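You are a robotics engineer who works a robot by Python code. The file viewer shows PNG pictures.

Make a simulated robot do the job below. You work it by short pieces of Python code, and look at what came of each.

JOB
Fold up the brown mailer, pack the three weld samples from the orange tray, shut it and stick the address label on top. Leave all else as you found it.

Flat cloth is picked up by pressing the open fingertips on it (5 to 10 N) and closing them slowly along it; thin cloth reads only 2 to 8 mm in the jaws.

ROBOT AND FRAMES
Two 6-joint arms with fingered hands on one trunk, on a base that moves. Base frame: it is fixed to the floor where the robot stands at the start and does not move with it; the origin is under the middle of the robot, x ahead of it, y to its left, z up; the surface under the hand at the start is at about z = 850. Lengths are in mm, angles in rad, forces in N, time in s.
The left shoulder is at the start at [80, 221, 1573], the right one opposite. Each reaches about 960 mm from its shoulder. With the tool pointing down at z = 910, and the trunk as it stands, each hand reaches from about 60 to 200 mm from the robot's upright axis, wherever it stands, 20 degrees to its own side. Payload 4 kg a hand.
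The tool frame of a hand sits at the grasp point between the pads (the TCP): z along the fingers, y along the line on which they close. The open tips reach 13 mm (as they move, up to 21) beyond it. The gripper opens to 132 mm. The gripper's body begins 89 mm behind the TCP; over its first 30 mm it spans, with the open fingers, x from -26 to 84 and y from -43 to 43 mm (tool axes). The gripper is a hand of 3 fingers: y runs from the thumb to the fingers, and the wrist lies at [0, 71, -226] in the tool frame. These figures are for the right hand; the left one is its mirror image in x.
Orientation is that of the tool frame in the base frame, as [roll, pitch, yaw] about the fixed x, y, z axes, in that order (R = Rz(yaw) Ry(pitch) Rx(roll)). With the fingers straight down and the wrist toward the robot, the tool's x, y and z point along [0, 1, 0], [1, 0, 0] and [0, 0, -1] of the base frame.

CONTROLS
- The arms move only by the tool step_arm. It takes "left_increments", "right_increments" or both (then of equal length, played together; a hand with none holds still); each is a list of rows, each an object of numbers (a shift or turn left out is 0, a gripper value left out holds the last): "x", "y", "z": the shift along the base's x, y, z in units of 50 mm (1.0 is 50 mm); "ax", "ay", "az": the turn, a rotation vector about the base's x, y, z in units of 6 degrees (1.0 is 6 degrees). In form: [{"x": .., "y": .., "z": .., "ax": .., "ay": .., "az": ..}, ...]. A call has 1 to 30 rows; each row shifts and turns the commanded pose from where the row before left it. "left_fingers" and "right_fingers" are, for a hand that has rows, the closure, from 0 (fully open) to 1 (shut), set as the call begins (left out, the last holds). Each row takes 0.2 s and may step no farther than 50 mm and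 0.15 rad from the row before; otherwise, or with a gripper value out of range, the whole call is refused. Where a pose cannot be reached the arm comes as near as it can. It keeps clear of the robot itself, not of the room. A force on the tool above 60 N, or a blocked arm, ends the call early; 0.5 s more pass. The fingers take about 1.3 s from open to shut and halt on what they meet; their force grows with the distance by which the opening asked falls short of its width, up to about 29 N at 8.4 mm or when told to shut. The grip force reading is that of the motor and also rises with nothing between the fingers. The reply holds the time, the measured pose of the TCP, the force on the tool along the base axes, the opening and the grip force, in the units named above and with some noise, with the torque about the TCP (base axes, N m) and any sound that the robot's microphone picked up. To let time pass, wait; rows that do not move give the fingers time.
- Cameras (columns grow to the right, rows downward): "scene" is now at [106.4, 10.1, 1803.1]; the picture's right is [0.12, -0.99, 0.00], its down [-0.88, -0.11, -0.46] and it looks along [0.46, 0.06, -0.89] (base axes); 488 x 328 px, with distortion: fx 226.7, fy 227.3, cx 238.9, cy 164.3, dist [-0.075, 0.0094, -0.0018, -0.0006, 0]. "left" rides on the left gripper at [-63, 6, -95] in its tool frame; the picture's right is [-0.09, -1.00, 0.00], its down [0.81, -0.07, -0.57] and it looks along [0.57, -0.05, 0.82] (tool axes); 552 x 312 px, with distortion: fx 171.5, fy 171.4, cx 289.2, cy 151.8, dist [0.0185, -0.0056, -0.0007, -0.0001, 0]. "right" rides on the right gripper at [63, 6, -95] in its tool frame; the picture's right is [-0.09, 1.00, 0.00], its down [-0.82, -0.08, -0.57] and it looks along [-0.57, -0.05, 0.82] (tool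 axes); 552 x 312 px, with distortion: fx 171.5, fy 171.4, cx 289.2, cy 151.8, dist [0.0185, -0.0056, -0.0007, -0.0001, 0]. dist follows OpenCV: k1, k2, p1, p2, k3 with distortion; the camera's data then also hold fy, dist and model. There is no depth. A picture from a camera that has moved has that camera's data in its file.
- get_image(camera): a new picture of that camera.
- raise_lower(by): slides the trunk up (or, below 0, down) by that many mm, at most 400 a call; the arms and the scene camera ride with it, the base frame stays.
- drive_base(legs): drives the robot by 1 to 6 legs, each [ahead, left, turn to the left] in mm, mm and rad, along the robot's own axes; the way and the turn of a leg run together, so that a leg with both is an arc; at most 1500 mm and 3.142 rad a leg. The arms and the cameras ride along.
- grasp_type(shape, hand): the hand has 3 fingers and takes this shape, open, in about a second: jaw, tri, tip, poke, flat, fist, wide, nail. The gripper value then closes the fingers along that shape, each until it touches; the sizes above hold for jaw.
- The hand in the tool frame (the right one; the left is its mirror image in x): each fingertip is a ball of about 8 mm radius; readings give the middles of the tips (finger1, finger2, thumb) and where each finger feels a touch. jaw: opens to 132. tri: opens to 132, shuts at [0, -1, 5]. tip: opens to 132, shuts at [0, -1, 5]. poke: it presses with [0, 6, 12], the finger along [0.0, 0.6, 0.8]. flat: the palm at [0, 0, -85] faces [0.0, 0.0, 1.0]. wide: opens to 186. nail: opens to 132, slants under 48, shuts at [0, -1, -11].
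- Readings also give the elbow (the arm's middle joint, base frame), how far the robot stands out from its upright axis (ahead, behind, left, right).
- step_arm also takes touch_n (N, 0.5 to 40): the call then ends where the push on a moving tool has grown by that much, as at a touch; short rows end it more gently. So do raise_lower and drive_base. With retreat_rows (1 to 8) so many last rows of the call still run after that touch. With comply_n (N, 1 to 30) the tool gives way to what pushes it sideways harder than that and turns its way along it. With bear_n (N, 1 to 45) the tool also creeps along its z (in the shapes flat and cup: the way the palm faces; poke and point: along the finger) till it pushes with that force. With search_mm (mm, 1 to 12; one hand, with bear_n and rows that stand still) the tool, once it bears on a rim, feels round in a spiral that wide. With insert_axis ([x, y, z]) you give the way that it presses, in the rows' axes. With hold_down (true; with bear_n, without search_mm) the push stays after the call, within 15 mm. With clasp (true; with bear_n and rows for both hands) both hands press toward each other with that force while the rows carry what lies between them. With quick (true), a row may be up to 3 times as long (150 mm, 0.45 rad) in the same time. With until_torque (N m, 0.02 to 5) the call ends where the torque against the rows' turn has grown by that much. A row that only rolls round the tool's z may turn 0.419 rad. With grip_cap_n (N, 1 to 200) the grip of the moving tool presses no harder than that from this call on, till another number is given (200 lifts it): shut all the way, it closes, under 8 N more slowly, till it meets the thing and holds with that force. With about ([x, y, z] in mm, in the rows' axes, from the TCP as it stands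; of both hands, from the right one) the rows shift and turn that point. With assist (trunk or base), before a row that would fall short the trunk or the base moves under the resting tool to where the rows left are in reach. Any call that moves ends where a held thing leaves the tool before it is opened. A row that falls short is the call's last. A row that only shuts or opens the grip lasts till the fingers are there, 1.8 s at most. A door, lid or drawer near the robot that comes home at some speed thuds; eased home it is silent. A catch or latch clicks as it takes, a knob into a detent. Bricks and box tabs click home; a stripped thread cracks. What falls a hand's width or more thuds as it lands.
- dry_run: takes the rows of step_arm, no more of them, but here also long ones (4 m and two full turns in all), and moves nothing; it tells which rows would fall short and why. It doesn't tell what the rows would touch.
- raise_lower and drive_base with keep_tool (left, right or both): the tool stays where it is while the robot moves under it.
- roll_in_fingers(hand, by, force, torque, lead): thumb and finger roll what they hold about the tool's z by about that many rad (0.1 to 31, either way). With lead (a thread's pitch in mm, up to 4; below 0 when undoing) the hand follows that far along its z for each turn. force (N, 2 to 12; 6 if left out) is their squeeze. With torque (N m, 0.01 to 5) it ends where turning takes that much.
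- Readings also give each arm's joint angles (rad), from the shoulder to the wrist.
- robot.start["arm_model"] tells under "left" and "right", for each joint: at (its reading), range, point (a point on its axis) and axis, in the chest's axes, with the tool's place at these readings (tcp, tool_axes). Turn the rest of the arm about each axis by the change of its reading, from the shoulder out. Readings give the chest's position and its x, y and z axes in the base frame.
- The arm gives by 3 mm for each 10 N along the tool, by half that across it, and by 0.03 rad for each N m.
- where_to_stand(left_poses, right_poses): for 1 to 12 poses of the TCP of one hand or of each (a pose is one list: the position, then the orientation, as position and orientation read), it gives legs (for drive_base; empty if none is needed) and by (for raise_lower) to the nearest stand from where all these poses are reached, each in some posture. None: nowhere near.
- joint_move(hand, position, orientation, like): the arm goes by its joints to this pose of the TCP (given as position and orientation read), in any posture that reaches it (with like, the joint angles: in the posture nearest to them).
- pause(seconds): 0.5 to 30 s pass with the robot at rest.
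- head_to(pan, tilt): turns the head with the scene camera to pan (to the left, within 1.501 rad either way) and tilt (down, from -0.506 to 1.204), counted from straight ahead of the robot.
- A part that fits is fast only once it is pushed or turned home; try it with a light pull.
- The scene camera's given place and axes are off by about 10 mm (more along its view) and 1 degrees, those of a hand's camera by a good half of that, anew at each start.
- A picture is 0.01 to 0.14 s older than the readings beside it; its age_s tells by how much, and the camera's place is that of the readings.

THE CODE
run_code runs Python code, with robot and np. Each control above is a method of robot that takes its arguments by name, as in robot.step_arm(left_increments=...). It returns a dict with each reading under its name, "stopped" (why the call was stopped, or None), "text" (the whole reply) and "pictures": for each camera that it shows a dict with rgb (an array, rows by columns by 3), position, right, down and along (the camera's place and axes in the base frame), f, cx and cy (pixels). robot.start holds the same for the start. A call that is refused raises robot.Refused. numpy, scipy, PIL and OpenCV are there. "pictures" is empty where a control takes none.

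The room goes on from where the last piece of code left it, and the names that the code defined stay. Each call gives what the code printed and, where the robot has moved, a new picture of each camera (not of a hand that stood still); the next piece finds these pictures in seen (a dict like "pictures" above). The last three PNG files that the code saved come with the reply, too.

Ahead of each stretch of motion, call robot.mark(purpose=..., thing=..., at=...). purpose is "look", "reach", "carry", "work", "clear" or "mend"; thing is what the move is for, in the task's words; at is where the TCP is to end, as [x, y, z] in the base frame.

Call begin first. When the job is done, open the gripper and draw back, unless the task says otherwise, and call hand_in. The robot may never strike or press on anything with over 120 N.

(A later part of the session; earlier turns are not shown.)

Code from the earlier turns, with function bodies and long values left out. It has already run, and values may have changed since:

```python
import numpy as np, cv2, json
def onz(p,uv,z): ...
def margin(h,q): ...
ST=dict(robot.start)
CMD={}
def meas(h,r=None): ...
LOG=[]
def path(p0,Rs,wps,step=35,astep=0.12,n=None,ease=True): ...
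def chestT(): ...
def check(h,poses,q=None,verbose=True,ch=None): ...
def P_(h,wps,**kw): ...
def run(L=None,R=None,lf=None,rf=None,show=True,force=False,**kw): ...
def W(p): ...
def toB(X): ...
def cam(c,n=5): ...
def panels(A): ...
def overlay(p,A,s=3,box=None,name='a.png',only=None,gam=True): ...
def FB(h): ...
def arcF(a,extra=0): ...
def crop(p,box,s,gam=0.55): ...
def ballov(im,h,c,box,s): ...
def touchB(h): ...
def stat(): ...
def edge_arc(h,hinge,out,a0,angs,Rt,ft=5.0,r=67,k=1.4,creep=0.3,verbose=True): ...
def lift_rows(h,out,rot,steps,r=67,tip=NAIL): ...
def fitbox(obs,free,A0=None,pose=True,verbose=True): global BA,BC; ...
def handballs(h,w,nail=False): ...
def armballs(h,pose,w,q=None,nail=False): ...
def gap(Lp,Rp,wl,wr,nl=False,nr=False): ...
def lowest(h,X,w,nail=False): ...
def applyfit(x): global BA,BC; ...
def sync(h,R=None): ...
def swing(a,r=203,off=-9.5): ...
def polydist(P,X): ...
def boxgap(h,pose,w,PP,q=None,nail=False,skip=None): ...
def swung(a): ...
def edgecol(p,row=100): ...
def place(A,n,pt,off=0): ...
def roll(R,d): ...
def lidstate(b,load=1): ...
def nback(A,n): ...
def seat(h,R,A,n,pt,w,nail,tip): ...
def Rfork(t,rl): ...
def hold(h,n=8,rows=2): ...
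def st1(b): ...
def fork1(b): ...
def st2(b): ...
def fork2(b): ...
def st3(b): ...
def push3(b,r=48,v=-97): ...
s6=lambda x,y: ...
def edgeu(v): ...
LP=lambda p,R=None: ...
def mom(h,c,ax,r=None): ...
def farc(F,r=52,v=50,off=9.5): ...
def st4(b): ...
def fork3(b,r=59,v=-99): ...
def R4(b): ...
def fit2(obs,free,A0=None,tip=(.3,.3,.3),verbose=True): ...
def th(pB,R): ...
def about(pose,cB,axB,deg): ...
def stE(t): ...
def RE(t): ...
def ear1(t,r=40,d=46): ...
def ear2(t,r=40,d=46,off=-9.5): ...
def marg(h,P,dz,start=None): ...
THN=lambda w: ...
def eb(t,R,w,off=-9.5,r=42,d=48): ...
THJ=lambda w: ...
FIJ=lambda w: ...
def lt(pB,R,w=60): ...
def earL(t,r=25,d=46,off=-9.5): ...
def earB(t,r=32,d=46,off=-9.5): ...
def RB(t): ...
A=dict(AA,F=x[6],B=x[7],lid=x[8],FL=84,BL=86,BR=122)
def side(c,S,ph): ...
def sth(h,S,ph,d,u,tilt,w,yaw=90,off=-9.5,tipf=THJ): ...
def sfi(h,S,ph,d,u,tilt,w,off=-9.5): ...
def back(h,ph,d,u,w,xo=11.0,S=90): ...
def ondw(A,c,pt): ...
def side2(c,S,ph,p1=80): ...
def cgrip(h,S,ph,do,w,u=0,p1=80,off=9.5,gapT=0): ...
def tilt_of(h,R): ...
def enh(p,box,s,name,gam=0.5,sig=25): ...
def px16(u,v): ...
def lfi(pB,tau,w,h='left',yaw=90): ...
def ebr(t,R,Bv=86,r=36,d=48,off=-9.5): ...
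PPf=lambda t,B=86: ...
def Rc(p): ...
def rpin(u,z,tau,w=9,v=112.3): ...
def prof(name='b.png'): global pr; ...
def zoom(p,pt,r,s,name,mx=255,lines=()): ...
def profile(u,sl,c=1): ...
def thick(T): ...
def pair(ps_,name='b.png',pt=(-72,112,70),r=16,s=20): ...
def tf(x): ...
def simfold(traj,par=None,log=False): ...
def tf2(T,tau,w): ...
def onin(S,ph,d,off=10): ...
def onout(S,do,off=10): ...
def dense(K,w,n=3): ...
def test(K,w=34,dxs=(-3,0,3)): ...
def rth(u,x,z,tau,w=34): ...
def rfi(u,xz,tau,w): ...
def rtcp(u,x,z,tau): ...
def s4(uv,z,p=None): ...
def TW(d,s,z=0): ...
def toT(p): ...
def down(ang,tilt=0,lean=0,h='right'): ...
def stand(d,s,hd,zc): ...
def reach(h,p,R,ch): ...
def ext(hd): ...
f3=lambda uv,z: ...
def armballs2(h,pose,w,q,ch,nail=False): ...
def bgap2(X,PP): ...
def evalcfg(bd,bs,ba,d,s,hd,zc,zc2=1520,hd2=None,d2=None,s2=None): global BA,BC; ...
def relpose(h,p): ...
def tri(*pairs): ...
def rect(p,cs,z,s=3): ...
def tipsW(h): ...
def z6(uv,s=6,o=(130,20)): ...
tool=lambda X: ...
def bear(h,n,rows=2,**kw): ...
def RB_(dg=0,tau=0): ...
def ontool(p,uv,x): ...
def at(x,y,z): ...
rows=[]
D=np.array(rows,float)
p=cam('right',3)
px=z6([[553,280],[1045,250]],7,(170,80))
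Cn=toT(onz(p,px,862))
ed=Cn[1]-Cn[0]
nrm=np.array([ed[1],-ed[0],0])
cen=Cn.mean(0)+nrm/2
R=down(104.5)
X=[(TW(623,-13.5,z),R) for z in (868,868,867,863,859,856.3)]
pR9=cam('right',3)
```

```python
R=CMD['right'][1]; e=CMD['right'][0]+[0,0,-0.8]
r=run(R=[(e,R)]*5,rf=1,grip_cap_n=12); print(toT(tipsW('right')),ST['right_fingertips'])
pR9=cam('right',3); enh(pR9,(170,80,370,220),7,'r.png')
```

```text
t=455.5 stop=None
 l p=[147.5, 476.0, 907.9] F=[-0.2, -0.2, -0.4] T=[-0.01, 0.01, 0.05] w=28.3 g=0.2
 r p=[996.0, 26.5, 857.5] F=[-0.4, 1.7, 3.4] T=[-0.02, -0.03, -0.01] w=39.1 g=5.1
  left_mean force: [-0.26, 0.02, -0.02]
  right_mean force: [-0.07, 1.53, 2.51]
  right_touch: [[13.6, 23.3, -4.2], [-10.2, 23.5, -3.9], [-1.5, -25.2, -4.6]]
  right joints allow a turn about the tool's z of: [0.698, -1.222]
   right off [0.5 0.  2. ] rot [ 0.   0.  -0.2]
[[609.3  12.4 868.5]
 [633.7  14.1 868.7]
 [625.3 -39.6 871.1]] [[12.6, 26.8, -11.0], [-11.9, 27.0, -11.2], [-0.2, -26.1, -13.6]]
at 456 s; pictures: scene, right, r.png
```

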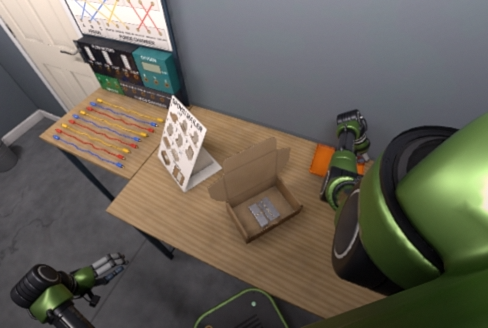

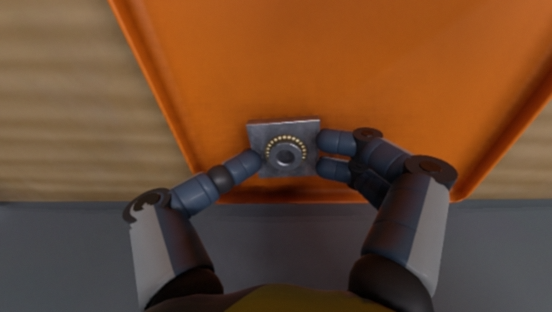

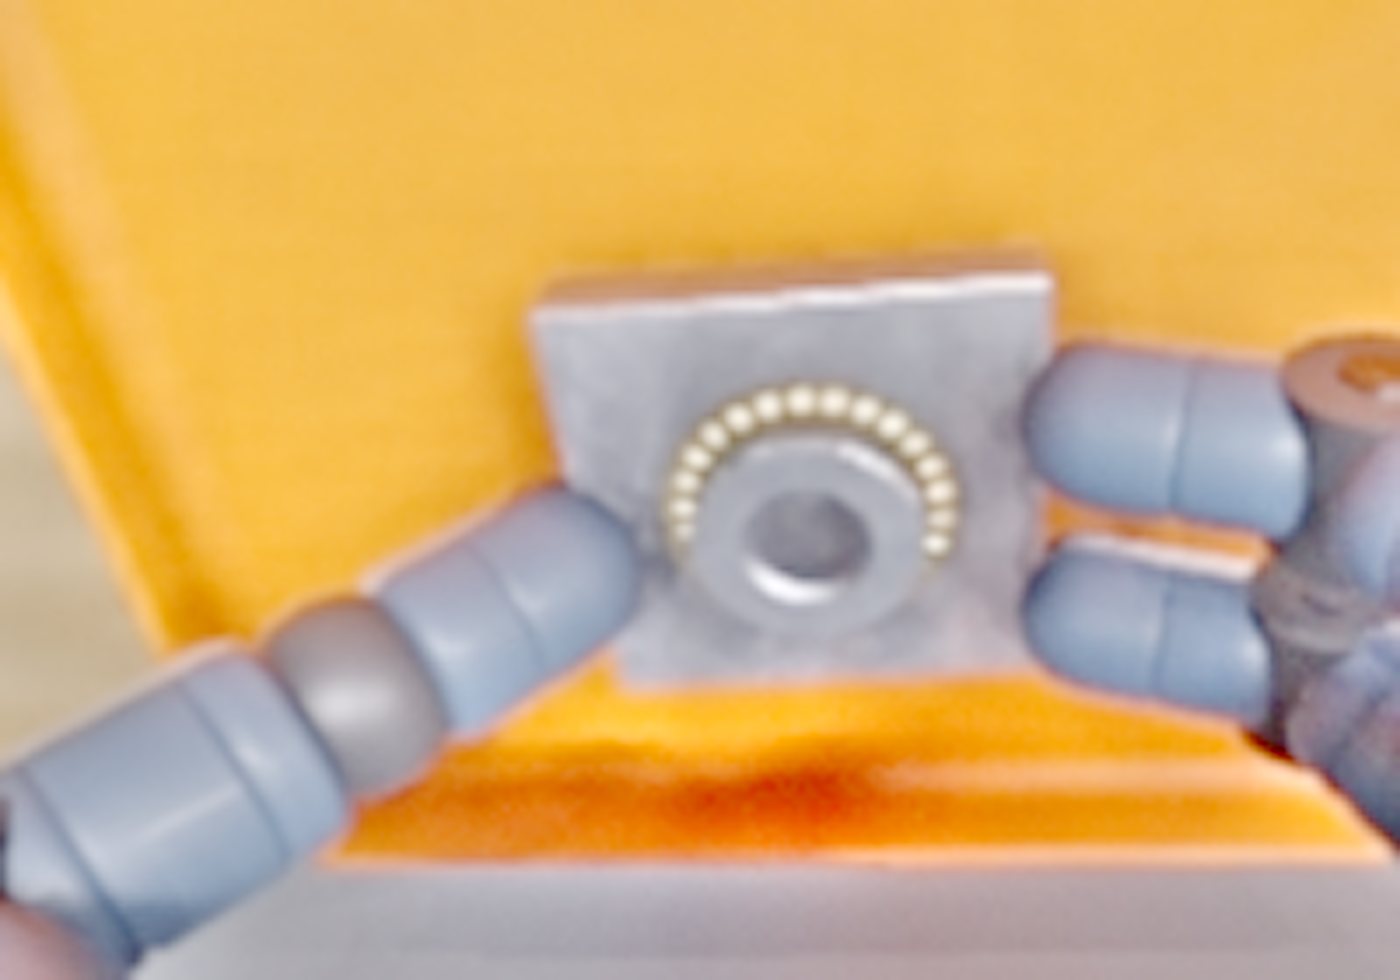

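```python
p,R=CMD['right']
robot.mark(purpose='carry',thing='third weld sample',at=W((0,20,20)).round().tolist())
X=[(p+[0,0,z],R) for z in (1,2,3,4.5,6,8,10,13,13)]
r=run(R=X); print(toT(tipsW('right')),ST['right_fingertips'])
pR9=cam('right',3); enh(pR9,(170,80,370,220),7,'r.png')
```

```text
t=457.5 stop=None
 l p=[147.8, 475.9, 908.0] F=[0.0, 0.6, 0.3] T=[0.01, -0.02, -0.04] w=28.3 g=0.0
 r p=[994.6, 26.3, 869.2] F=[-0.6, 0.4, -1.6] T=[0.01, 0.01, -0.06] w=36.2 g=12.4
  right_touch: [[11.8, 21.8, -2.9], [-10.3, 22.0, -2.8], [-1.9, -25.7, -2.0]]
  right joints allow a turn about the tool's z of: [0.873, -1.222]
   right off [-0.9 -0.2  0.7] rot [ 0.   0.  -0.2]
[[608.7  13.  878.6]
 [632.5  12.9 878.6]
 [623.5 -39.4 882. ]] [[11.7, 27.3, -9.4], [-12.0, 25.7, -9.4], [0.2, -25.9, -12.8]]
at 458 s; pictures: scene, right, r.png
```

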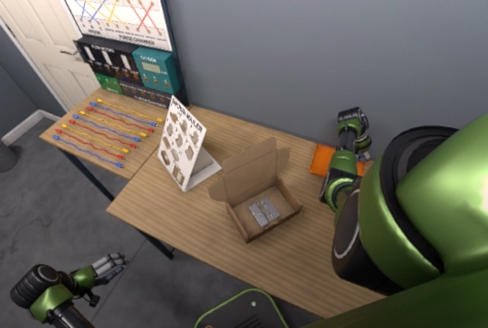

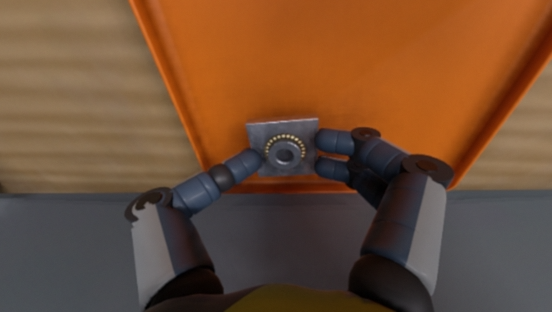

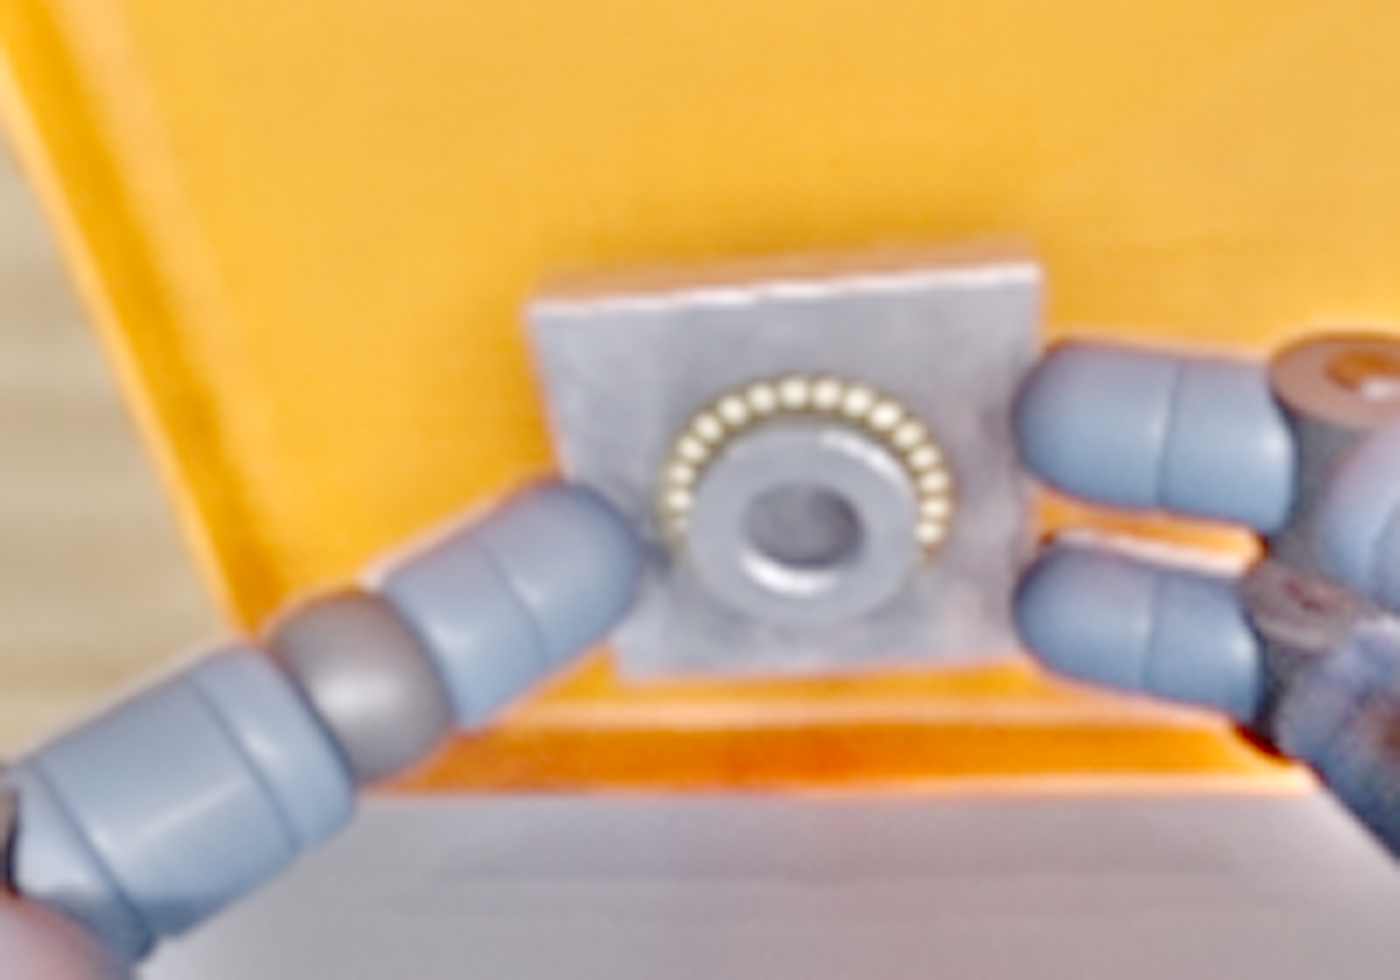

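```python
p,R=CMD['right']; print(toB(p))
PP=panels(dict(A,SR1=86,SR2=94))
wps=[(p+[-6,-2,25],down(106)),(TW(540,-20,925),down(125)),(W((10,-260,95)),down(165)),(W((-5,-130,97)),down(190)),(W((-3,20,97)),down(212))]
X=P_('right',wps,step=28,astep=0.10)
qs,bad,m=check('right',X)
for x,q in zip(X,qs):
    gp=boxgap('right',x,37,PP,q,nail=True); k=min(gp,key=gp.get); print(toB(x[0]).round(),k,gp[k],round(margin('right',q).min(),2))
print(min(gap(None,X,28,37,False,True)))
```

```text
[   2.5 -449.8   18.6]
right n 22 min margin 0.20 bad [] q [-0.01, -0.33, 2.36, -0.35, -1.43, -2.64]
[  -3. -444.   44.] F 157 0.41
[ -17. -427.   53.] F 145 0.4
[ -31. -410.   62.] F 140 0.41
[ -46. -393.   72.] F 139 0.42
[ -46. -375.   77.] F 139 0.43
[ -37. -358.   80.] F 138 0.45
[ -29. -340.   82.] DR 135 0.47
[ -21. -323.   85.] DR 123 0.48
[ -12. -306.   88.] DR 107 0.5
[  -4. -288.   91.] DR 92 0.51
[   5. -271.   93.] DR 80 0.51
[   9. -250.   95.] DR 72 0.45
[   6. -223.   96.] DR 73 0.4
[   3. -196.   96.] SR 54 0.36
[  -0. -169.   96.] SR 35 0.33
[  -4. -142.   97.] SR 29 0.29
[  -5. -115.   97.] SR1 29 0.28
[ -4. -88.  97.] SR1 31 0.27
[ -4. -61.  97.] lid 36 0.25
[ -4. -34.  97.] lid 33 0.23
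[-3. -7. 97.] lid 29 0.21
[-3. 20. 97.] lid 27 0.2
293
at 458 s; pictures: none, as the robot has not moved
```

```python
X=[(p+[0,0,6],R)]+X[:-1]+P_('right',[X[-1]],n=1)
r=run(R=X); print(toB(meas('right')[0]),ST['right_fingertips'])
pRb=cam('right',5); pS=cam('scene',5)
overlay(pRb,dict(A,SR1=86,SR2=94),s=3,name='r.png')
overlay(pS,None,s=8,box=(200,130,320,250),name='s.png')
```

```text
t=463.6 stop=None
 l p=[148.4, 476.5, 908.5] F=[0.1, 0.5, 0.1] T=[0.0, 0.0, 0.0] w=28.3 g=0.1
 r p=[567.6, 220.4, 947.1] F=[0.1, 1.0, -1.7] T=[-0.02, 0.0, 0.04] w=36.1 g=12.0
  right_touch: [[10.7, 22.0, -2.6], [-11.8, 21.6, -2.9], [-0.7, -25.5, -2.0]]
  right joints allow a turn about the tool's z of: [0.873, -0.175]
   right off [1.  2.1 0.2] rot [ 0.3  0.1 -0. ]
[-0.6 19.9 97.2] [[11.7, 27.3, -9.4], [-12.0, 25.7, -9.4], [0.2, -25.9, -12.8]]
at 464 s; pictures: scene, right, r.png, s.png
```

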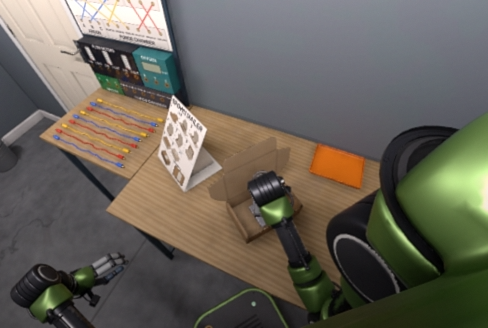

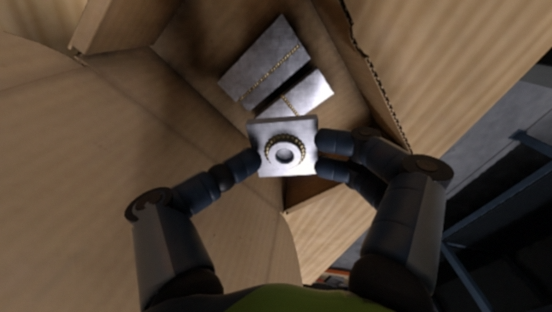

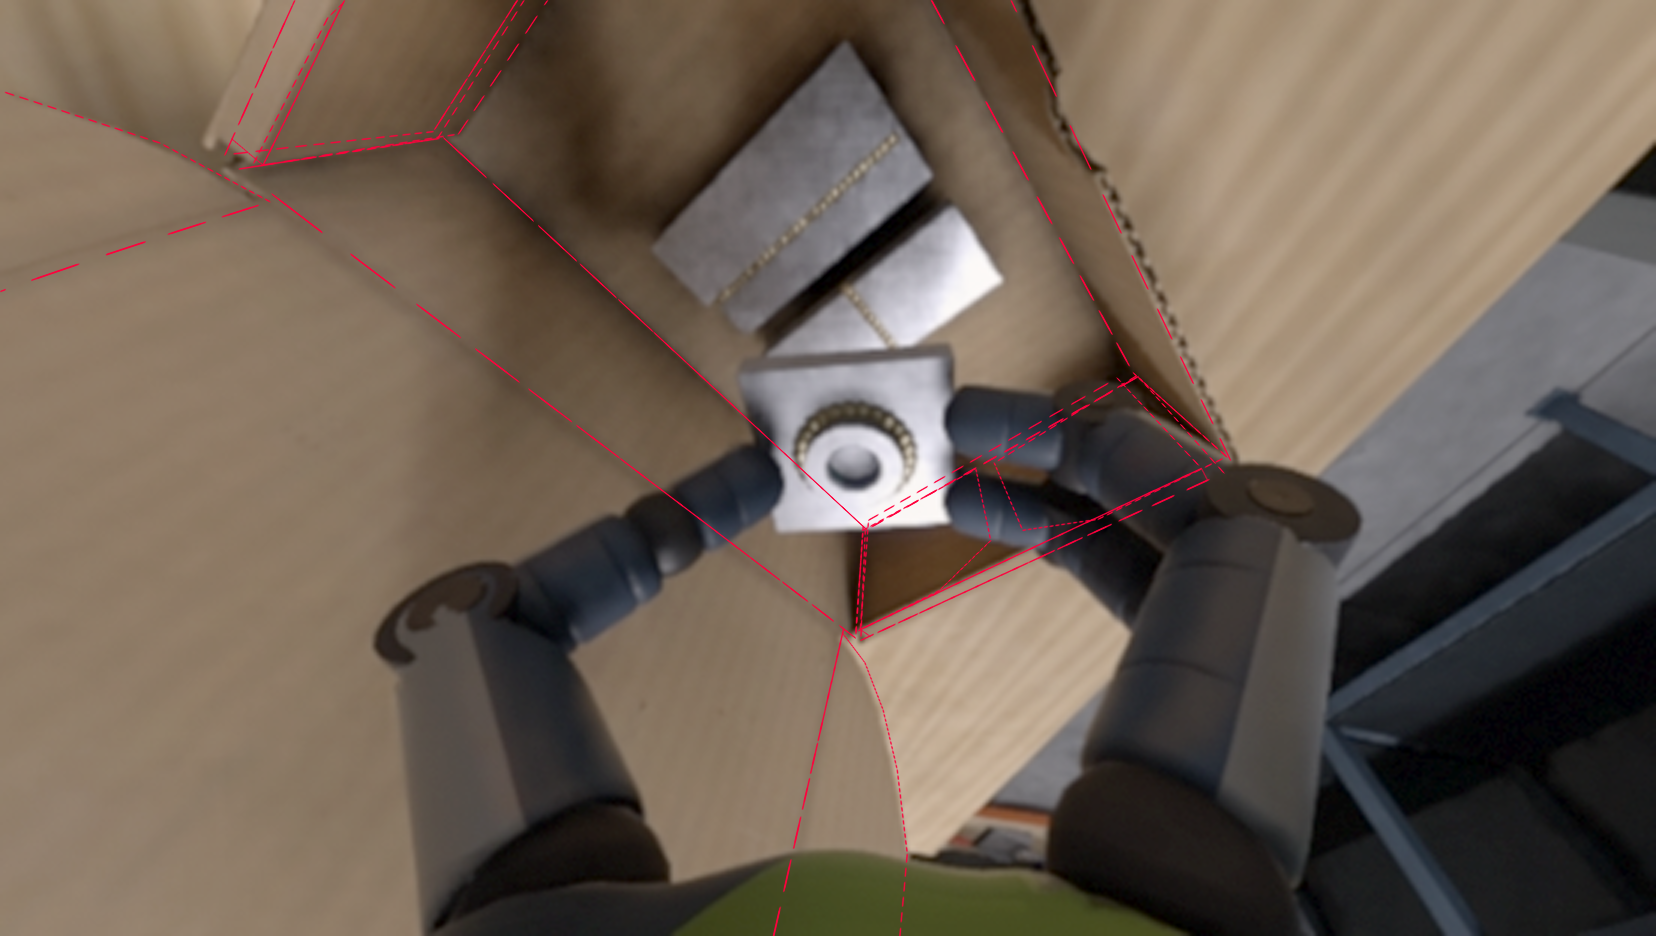

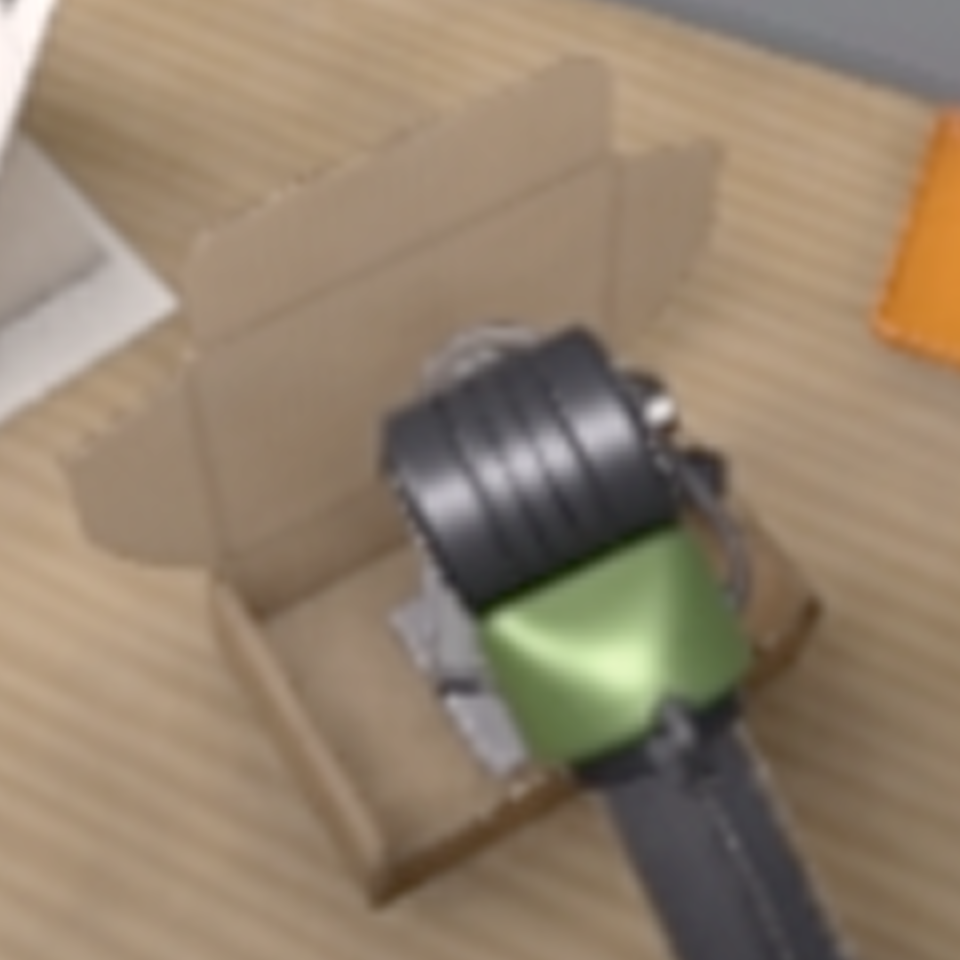

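```python
f3=lambda L:(np.array(L,float)+.5)/3-.5
for z in (8,14): print('lap',z,toB(onz(pRb,f3([[847,42],[932,175],[750,333],[655,247]]),849.9+z)).round().tolist())
for z in (12,18,24): print('tube',z,toB(onz(pRb,f3([[955,205],[1003,280],[765,352],[848,288],[895,345]]),849.9+z)).round().tolist())
print('tube scene',[toB(onz(pS,np.array([[503,773],[390,620]])/8-.44+(200,130),849.9+z)).round().tolist() for z in (12,20)])
PPk={k:PP[k] for k in ('F','B','lid','SL2','SL1','DL')}
for yaw in (222,227,232):
  for v in (62,68):
    for z in (8,16,24):
        R=down(yaw); p_=W((-3,v,z)); q,m=reach('right',p_,R,chestT())
        print(yaw,v,z,round(m,2),boxgap('right',(p_,R),37,PPk,q,nail=True))
```

```text
lap 8 [[-49.0, -47.0, 8.0], [-49.0, -3.0, 8.0], [39.0, -2.0, 8.0], [43.0, -46.0, 8.0]]
lap 14 [[-49.0, -47.0, 14.0], [-49.0, -4.0, 14.0], [37.0, -3.0, 14.0], [40.0, -46.0, 14.0]]
tube 12 [[-50.0, 8.0, 12.0], [-50.0, 40.0, 12.0], [39.0, 6.0, 12.0], [-4.0, 7.0, 12.0], [-4.0, 36.0, 12.0]]
tube 18 [[-50.0, 7.0, 18.0], [-50.0, 38.0, 18.0], [36.0, 5.0, 18.0], [-5.0, 6.0, 18.0], [-6.0, 34.0, 18.0]]
tube 24 [[-50.0, 5.0, 24.0], [-50.0, 35.0, 24.0], [33.0, 4.0, 24.0], [-7.0, 5.0, 24.0], [-7.0, 32.0, 24.0]]
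tube scene [[[-52.0, 33.0, 12.0], [39.0, 38.0, 12.0]], [[-54.0, 35.0, 20.0], [36.0, 40.0, 20.0]]]
222 62 8 0.42 {'F': 4, 'B': 6, 'lid': 8, 'SL2': 0, 'SL1': 3, 'DL': 57}
222 62 16 0.4 {'F': 4, 'B': 6, 'lid': 6, 'SL2': 0, 'SL1': 0, 'DL': 57}
222 62 24 0.38 {'F': 6, 'B': 7, 'lid': 7, 'SL2': 1, 'SL1': 1, 'DL': 57}
222 68 8 0.42 {'F': 4, 'B': 6, 'lid': 8, 'SL2': -6, 'SL1': -1, 'DL': 52}
222 68 16 0.4 {'F': 4, 'B': 6, 'lid': 6, 'SL2': -6, 'SL1': -5, 'DL': 52}
222 68 24 0.38 {'F': 6, 'B': 7, 'lid': 7, 'SL2': -3, 'SL1': -3, 'DL': 52}
227 62 8 0.3 {'F': 3, 'B': 4, 'lid': 6, 'SL2': 4, 'SL1': 6, 'DL': 52}
227 62 16 0.3 {'F': 4, 'B': 4, 'lid': 4, 'SL2': 4, 'SL1': 4, 'DL': 52}
227 62 24 0.29 {'F': 5, 'B': 5, 'lid': 5, 'SL2': 5, 'SL1': 5, 'DL': 52}
227 68 8 0.33 {'F': 3, 'B': 4, 'lid': 6, 'SL2': -1, 'SL1': 1, 'DL': 47}
227 68 16 0.32 {'F': 4, 'B': 4, 'lid': 4, 'SL2': -1, 'SL1': -1, 'DL': 46}
227 68 24 0.31 {'F': 5, 'B': 5, 'lid': 5, 'SL2': 0, 'SL1': 0, 'DL': 46}
232 62 8 0.18 {'F': 3, 'B': 2, 'lid': 5, 'SL2': 8, 'SL1': 10, 'DL': 47}
232 62 16 0.18 {'F': 3, 'B': 2, 'lid': 3, 'SL2': 8, 'SL1': 8, 'DL': 46}
232 62 24 0.17 {'F': 5, 'B': 4, 'lid': 4, 'SL2': 9, 'SL1': 9, 'DL': 46}
232 68 8 0.21 {'F': 3, 'B': 2, 'lid': 5, 'SL2': 2, 'SL1': 5, 'DL': 41}
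232 68 16 0.2 {'F': 3, 'B': 2, 'lid': 3, 'SL2': 2, 'SL1': 2, 'DL': 40}
232 68 24 0.2 {'F': 5, 'B': 4, 'lid': 4, 'SL2': 4, 'SL1': 4, 'DL': 41}
at 464 s; pictures: none, as the robot has not moved
```

```python
robot.mark(purpose='carry',thing='third weld sample',at=W((-4,66,7)).round().tolist())
X=P_('right',[(W((-5,55,75)),down(222)),(W((-5,65,50)),down(229)),(W((-5,66,36)),down(232))],step=16,astep=0.07)
qs,bad,m=check('right',X); assert not bad and m>0.1
for x,q in zip(X,qs): print(toB(x[0]).round(),boxgap('right',x,37,PPk,q,nail=True))
r=run(R=X); print(toB(meas('right')[0]))
pRb=cam('right',5); overlay(pRb,dict(A,SR1=86,SR2=94),s=3,name='r.png')
```

```text
right n 6 min margin 0.18 bad [] q [-0.11, -0.4, 2.23, -0.21, -1.17, -2.82]
[-4. 32. 90.] {'F': 46, 'B': 55, 'lid': 24, 'SL2': 52, 'SL1': 52, 'DL': 92}
[-4. 43. 82.] {'F': 41, 'B': 49, 'lid': 21, 'SL2': 39, 'SL1': 39, 'DL': 83}
[-5. 55. 75.] {'F': 36, 'B': 43, 'lid': 19, 'SL2': 26, 'SL1': 26, 'DL': 68}
[-5. 60. 62.] {'F': 28, 'B': 34, 'lid': 15, 'SL2': 19, 'SL1': 19, 'DL': 59}
[-5. 65. 50.] {'F': 20, 'B': 24, 'lid': 11, 'SL2': 12, 'SL1': 12, 'DL': 49}
[-5. 66. 36.] {'F': 11, 'B': 13, 'lid': 8, 'SL2': 9, 'SL1': 9, 'DL': 44}
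t=465.4 stop=None
 l p=[148.3, 476.4, 908.6] F=[-0.2, -0.2, -0.4] T=[0.01, -0.02, -0.01] w=28.3 g=0.1
 r p=[525.1, 235.2, 886.0] F=[-0.4, 0.8, -1.5] T=[-0.02, 0.0, -0.02] w=36.3 g=11.9
  right_touch: [[10.9, 22.8, -1.1], [-12.1, 23.4, -2.5], [-1.7, -25.3, -2.4]]
  right joints allow a turn about the tool's z of: [1.396, 0.0]
   right off [ 1.2 -0.5  0.1] rot [-0.   0.3  0. ]
[-5.  64.7 36.1]
at 465 s; pictures: scene, right, r.png
```

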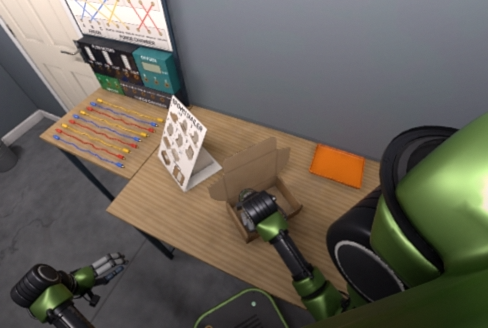

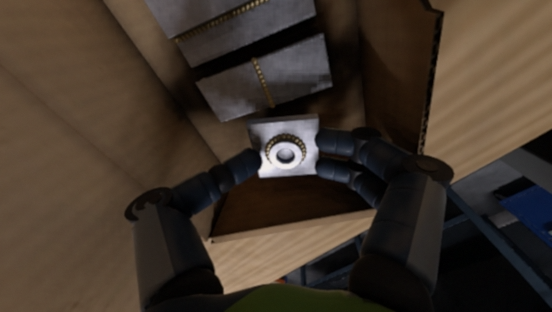

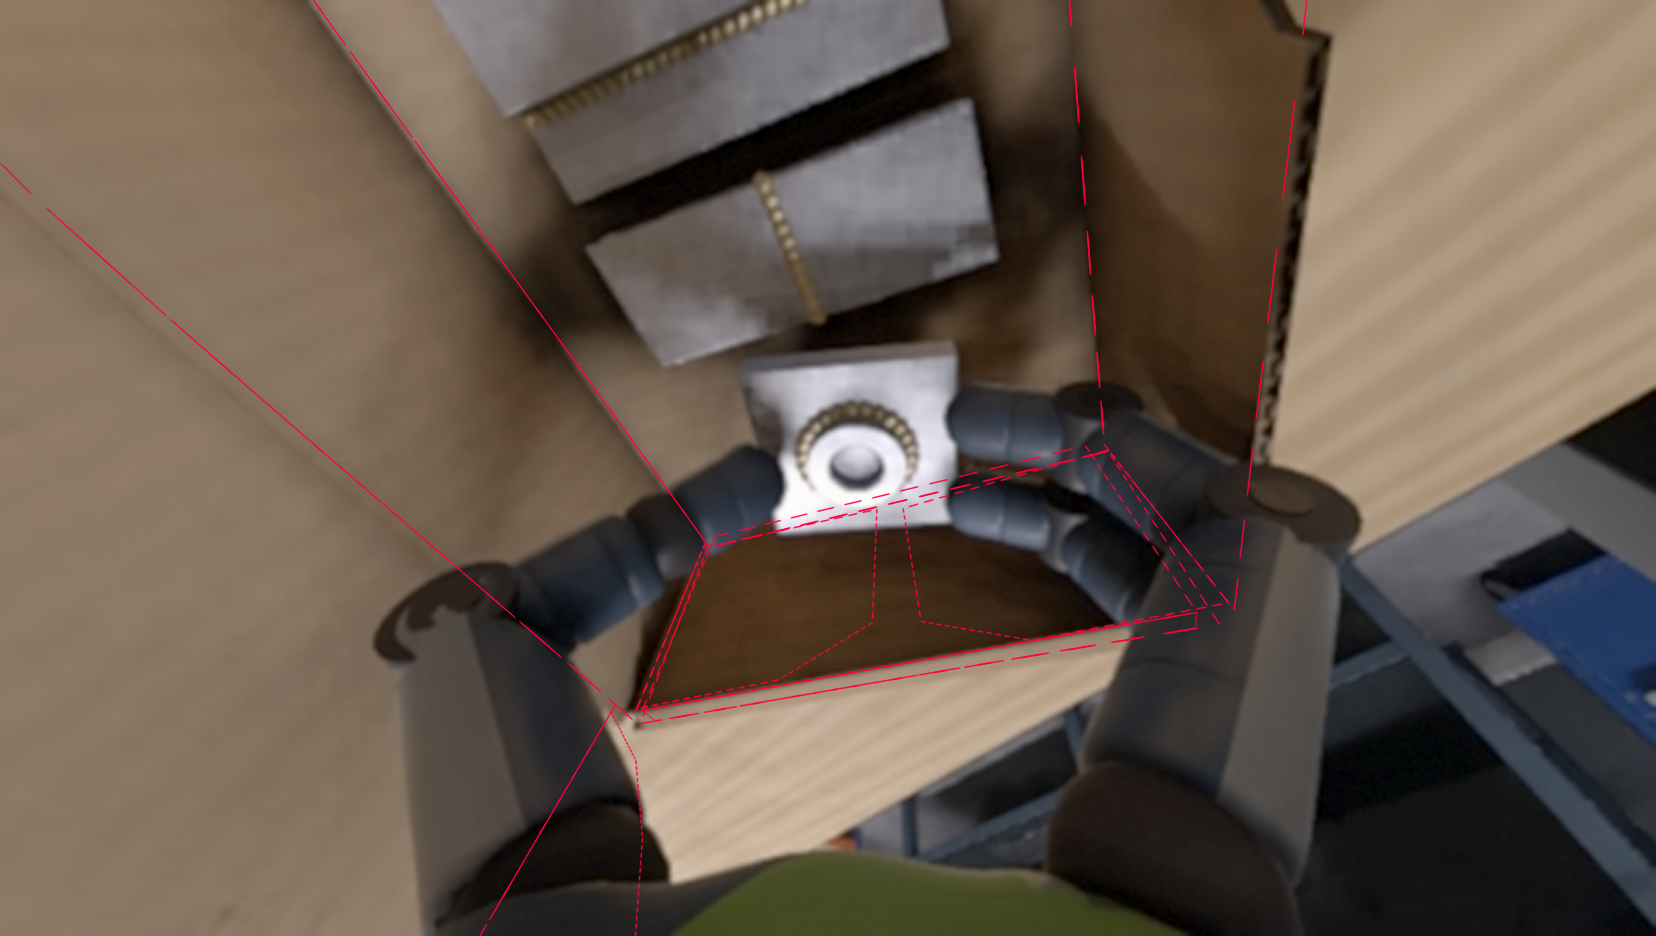

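```python
for z in (11,15,20): print('tube',z,toB(onz(pRb,f3([[970,97],[998,260],[665,366],[585,246]]),849.9+z)).round(1).tolist())
print('plate',toB(onz(pRb,f3([[742,373],[957,358],[953,525],[778,533]]),886+4.5)).round(1).tolist())
print('front top',toB(onz(pRb,f3([[1320,40],[1263,440]]),849.9+68)).round(1).tolist())
```

```text
tube 11 [[-50.3, 6.0, 11.0], [-50.1, 40.2, 11.0], [43.2, 39.6, 11.0], [44.6, 5.7, 11.0]]
tube 15 [[-49.8, 5.7, 15.0], [-49.6, 38.9, 15.0], [40.9, 38.4, 15.0], [42.2, 5.5, 15.0]]
tube 20 [[-49.1, 5.4, 20.0], [-48.9, 37.3, 20.0], [38.0, 36.8, 20.0], [39.3, 5.2, 20.0]]
plate [[10.9, 36.9, 40.6], [-34.4, 47.9, 40.6], [-22.7, 95.0, 40.6], [23.4, 83.5, 40.6]]
front top [[-80.2, 9.8, 68.0], [-79.9, 65.5, 68.0]]
at 465 s; pictures: none, as the robot has not moved
```

```python
R=down(231,0,-4)
X=P_('right',[(W((-6,70,26)),R)],n=2); X+=path(*X[-1],[(W((-6,70,3)),R)],step=4)
qs,bad,m=check('right',X); assert not bad and m>0.1
print(boxgap('right',X[-2],37,PPk,qs[-2],nail=True))
r=run(R=X,touch_n=1.8); print(toB(meas('right')[0]),FB('right'))
pRb=cam('right',3); overlay(pRb,dict(A,SR1=86,SR2=94),s=3,name='r.png')
```

```text
right n 8 min margin 0.18 bad [] q [-0.07, -0.43, 2.15, -0.15, -1.04, -2.81]
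{'F': 0, 'B': 6, 'lid': 9, 'SL2': 3, 'SL1': 6, 'DL': 45}
t=466.9 stop=stopped in row 5 (right hand): the force on the tool changed by as much as was asked; the commanded pose now lies on the row's line, as far along as the tool got
 l p=[148.3, 476.2, 908.7] F=[-0.3, -0.4, 0.2] T=[0.0, -0.02, 0.02] w=28.3 g=0.0
 r p=[519.0, 236.7, 875.6] F=[-0.2, 0.2, -1.7] T=[0.01, 0.0, -0.01] w=36.3 g=12.4
  right_touch: [[10.5, 23.4, -1.7], [-11.7, 22.5, -2.0], [-1.5, -24.8, -2.9]]
  right joints allow a turn about the tool's z of: [1.396, 0.0]
  stopped in row 5 (right hand): the force on the tool changed by as much as was asked; the commanded pose now lies on the row's line, as far along as the tool got
   right off [-0.9  0.2 22.7] rot [0.2 0.3 0.2]
[-6.2 70.9 25.7] [ 0.1  0.3 -1.7]
at 467 s; pictures: scene, right, r.png
```

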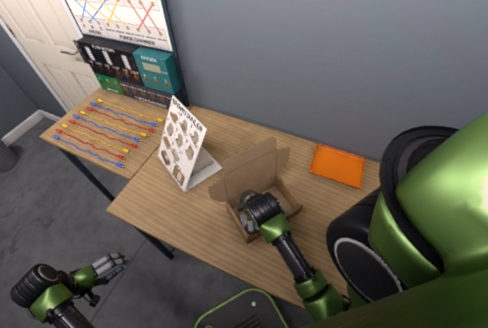

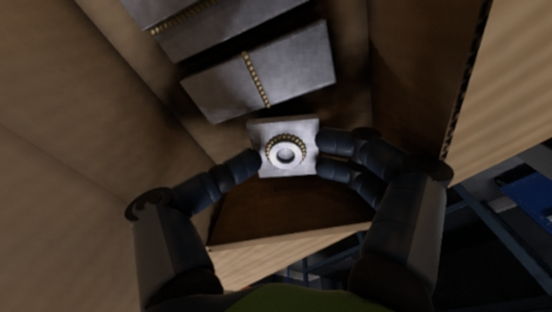

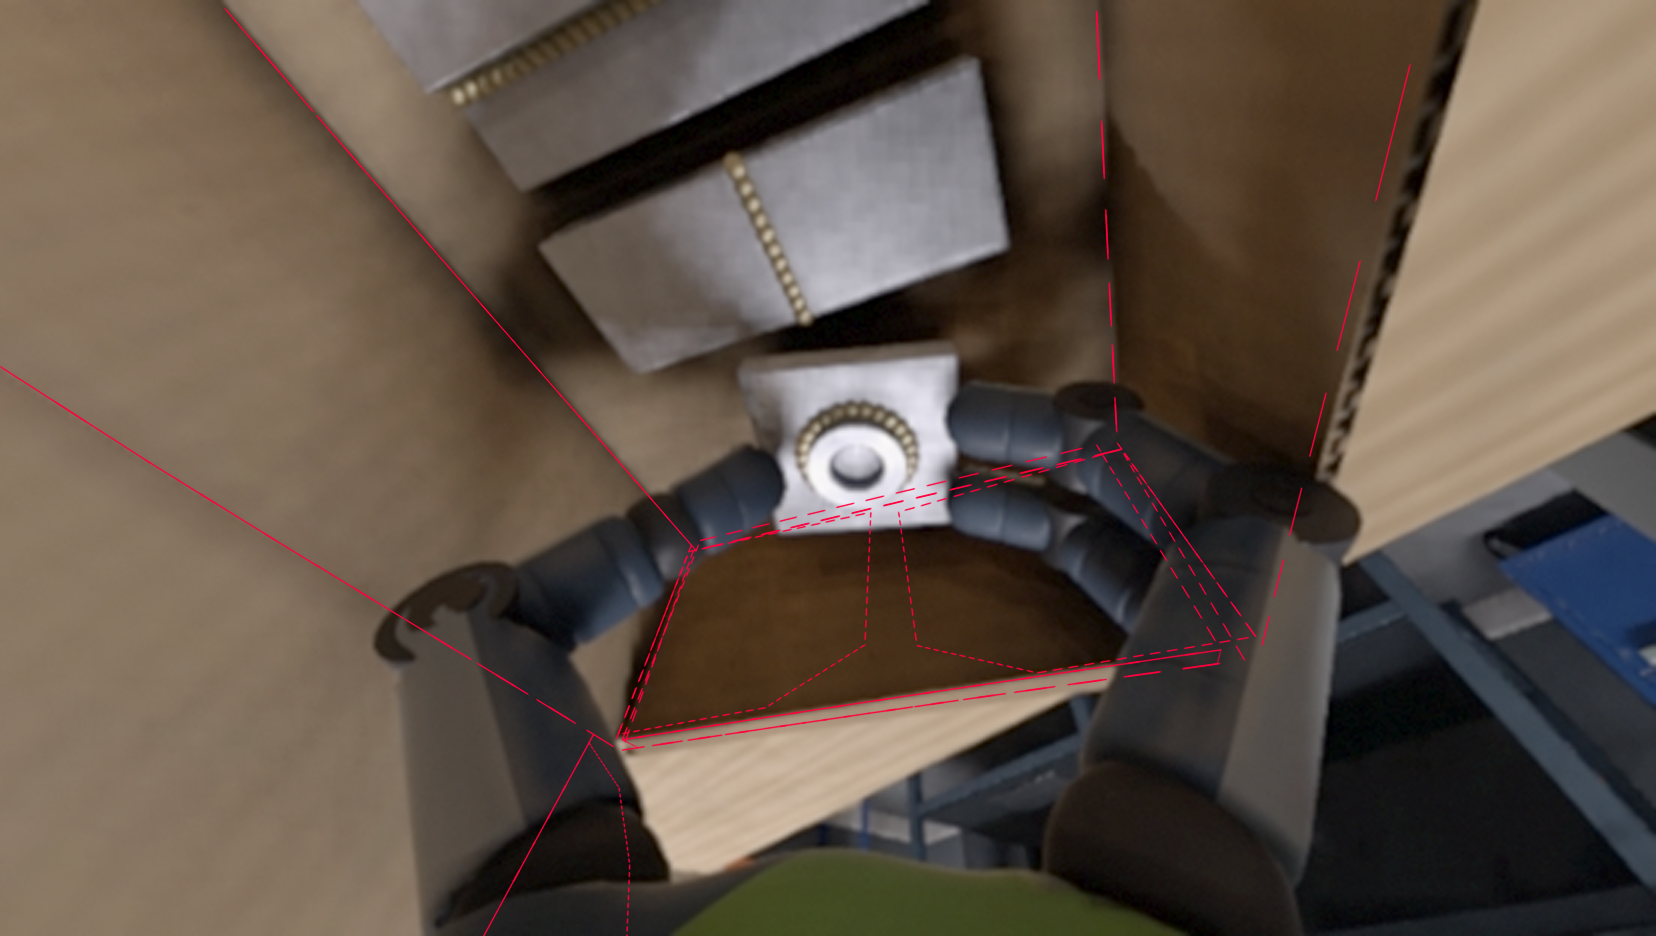

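```python
print(LOG[-1]['text'][:600])
R=down(231.5,0,-5)
X=[(W((-4.5,69,24)),R)]; X+=path(*X[-1],[(W((-4.5,69,3)),R)],step=3.5)
qs,bad,m=check('right',X); assert not bad and m>0.1
r=run(R=X,touch_n=3); print(toB(meas('right')[0]),FB('right'))
pRb=cam('right',3); overlay(pRb,dict(A,SR1=86,SR2=94),s=3,name='r.png')
```

```text
clock: 466.9
left_position: [148.3, 476.2, 908.7]
left_orientation: [2.245, 0.002, 1.421]
left_contact_force: [-0.3, -0.4, 0.2]
left_ft_torque: [0.0, -0.02, 0.02]
left_gripper_width: 28.3
left_grasp_force: 0.0
left_shape: jaw
left_fingertips: [[-12.4, 21.9, 5.4], [11.9, 20.6, 5.3], [-1.3, -23.0, 4.0]]
left_joint angles: [0.435, -0.127, 0.0, 1.99, 0.208, -1.881, -1.63]
left_elbow: [7.1, 155.6, 1041.3]
right_position: [519.0, 236.7, 875.6]
right_orientation: [3.141, 0.077, -0.678]
right_contact_force: [-0.2, 0.2, -1.7]
right_ft_torque: [0.01, 0.0, -0.01]
right_gripper_width: 36.3
right_grasp_for
right n 7 min margin 0.15 bad [] q [-0.04, -0.43, 2.15, -0.11, -1.03, -2.84]
t=468.9 stop=stopped in row 7 (right hand): the force on the tool changed by as much as was asked; the commanded pose now lies on the row's line, as far along as the tool got
 l p=[148.5, 476.5, 908.5] F=[0.4, 0.8, -0.1] T=[0.0, 0.0, 0.03] w=28.3 g=0.0
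 r p=[523.4, 237.3, 859.9] F=[0.8, 1.2, -1.8] T=[-0.04, 0.01, 0.03] w=36.3 g=11.5
  right_touch: [[12.0, 22.5, -2.8], [-11.4, 23.0, -2.1], [-1.0, -24.9, -2.6]]
  right joints allow a turn about the tool's z of: [1.571, 0.0]
  stopped in row 7 (right hand): the force on the tool changed by as much as was asked; the commanded pose now lies on the row's line, as far along as the tool got
   right off [ 2.  -0.1  7. ] rot [-0.1 -0.1 -0.5]
[-3.8 67.2 10. ] [ 1.4 -0.2 -1.8]
at 469 s; pictures: scene, right, r.png
```

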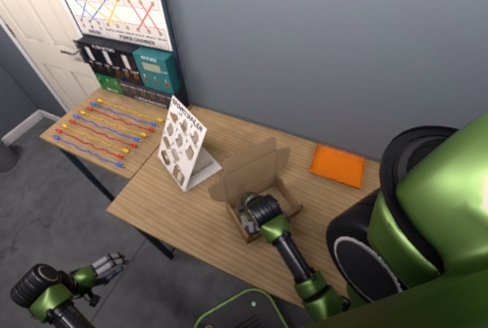

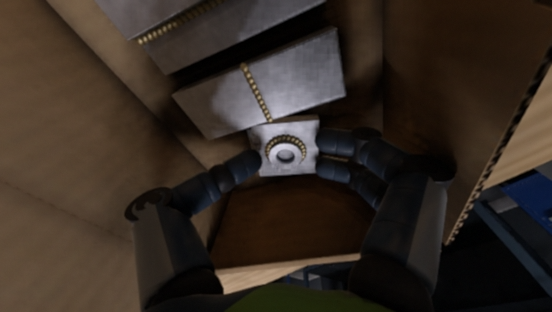

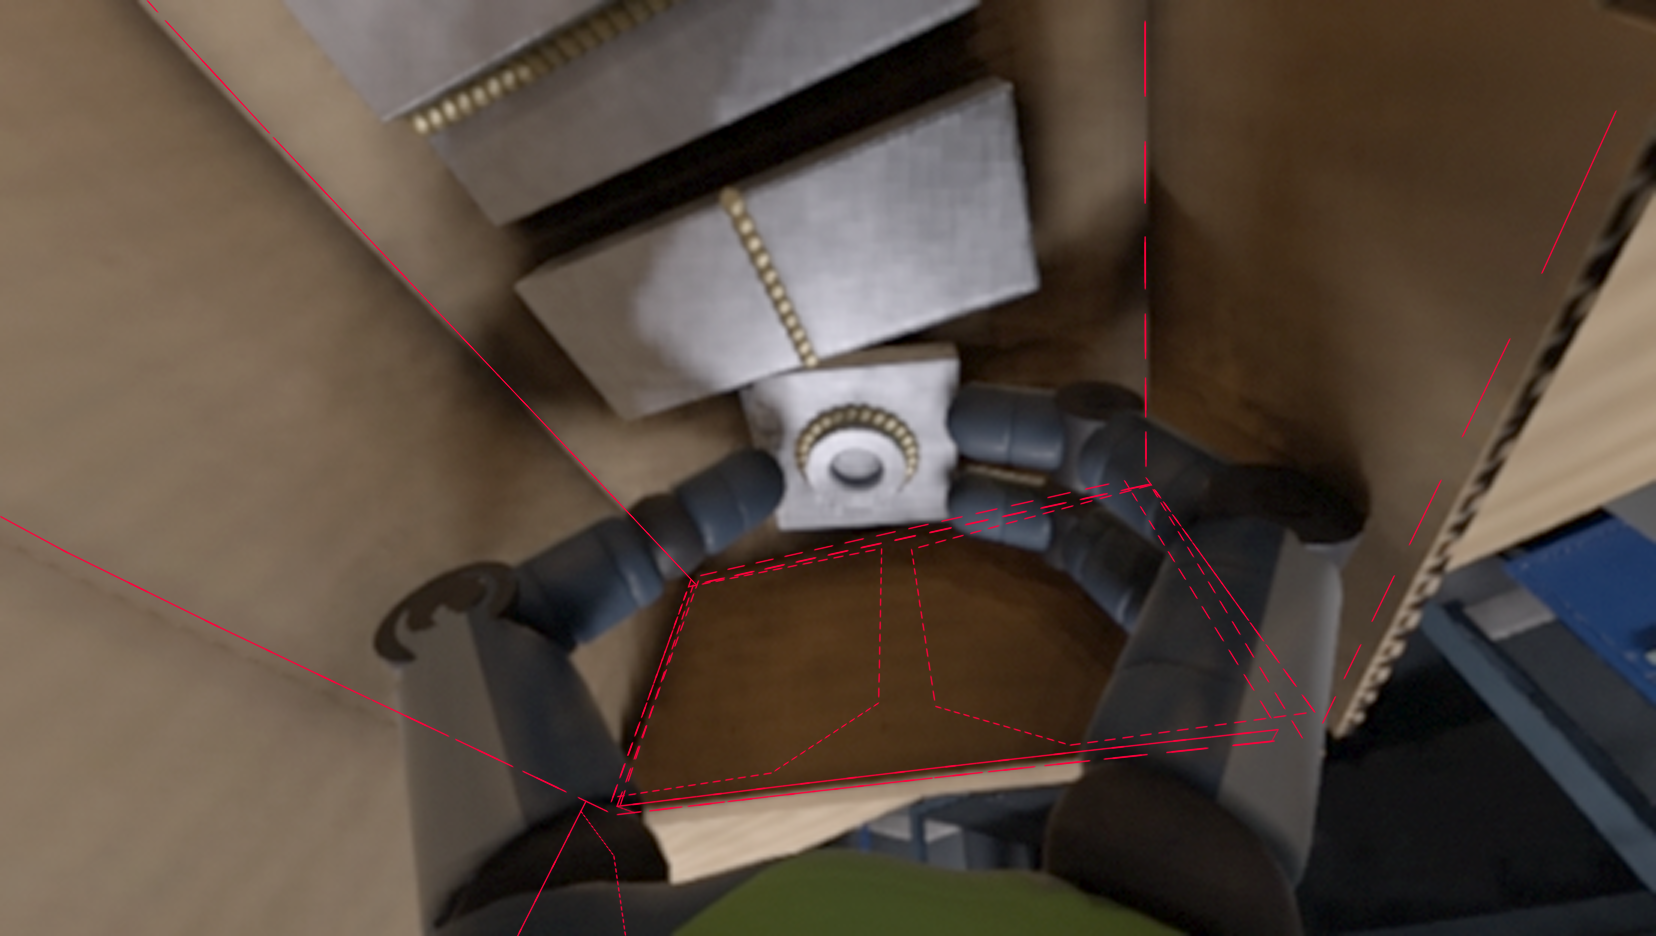

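```python
robot.mark(purpose='clear',thing='third weld sample',at=W((-8,45,85)).round().tolist())
R=CMD['right'][1]
X=[(W((-3.5,68,8.5)),R)]*2+[(W((-3.5,68,z)),R) for z in (14,22,32)]+[(W((-4,65,48)),down(229,0,-4)),(W((-6,58,66)),down(224,0,-2)),(W((-8,45,85)),down(218))]
qs,bad,m=check('right',X); assert not bad and m>0.1
r=run(R=X,rf=1-44/132); print(toB(meas('right')[0]),FB('right'))
pRb=cam('right',3); overlay(pRb,dict(A,SR1=86,SR2=94),s=3,name='r.png')
```

```text
right n 8 min margin 0.16 bad [] q [-0.09, -0.36, 2.35, -0.34, -1.38, -2.65]
t=471.1 stop=None
 l p=[148.3, 476.3, 908.6] F=[0.1, 0.3, -0.2] T=[-0.02, 0.01, -0.02] w=28.3 g=0.0
 r p=[542.2, 225.6, 934.7] F=[0.6, 0.3, 0.5] T=[0.0, 0.02, 0.03] w=43.6 g=0.1
  right joints allow a turn about the tool's z of: [1.047, -0.175]
   right off [ 0.4  1.4 -0.2] rot [ 0.1 -0.1  0.4]
[-6.5 45.2 84.8] [ 0.5 -0.4  0.5]
at 471 s; pictures: scene, right, r.png
```

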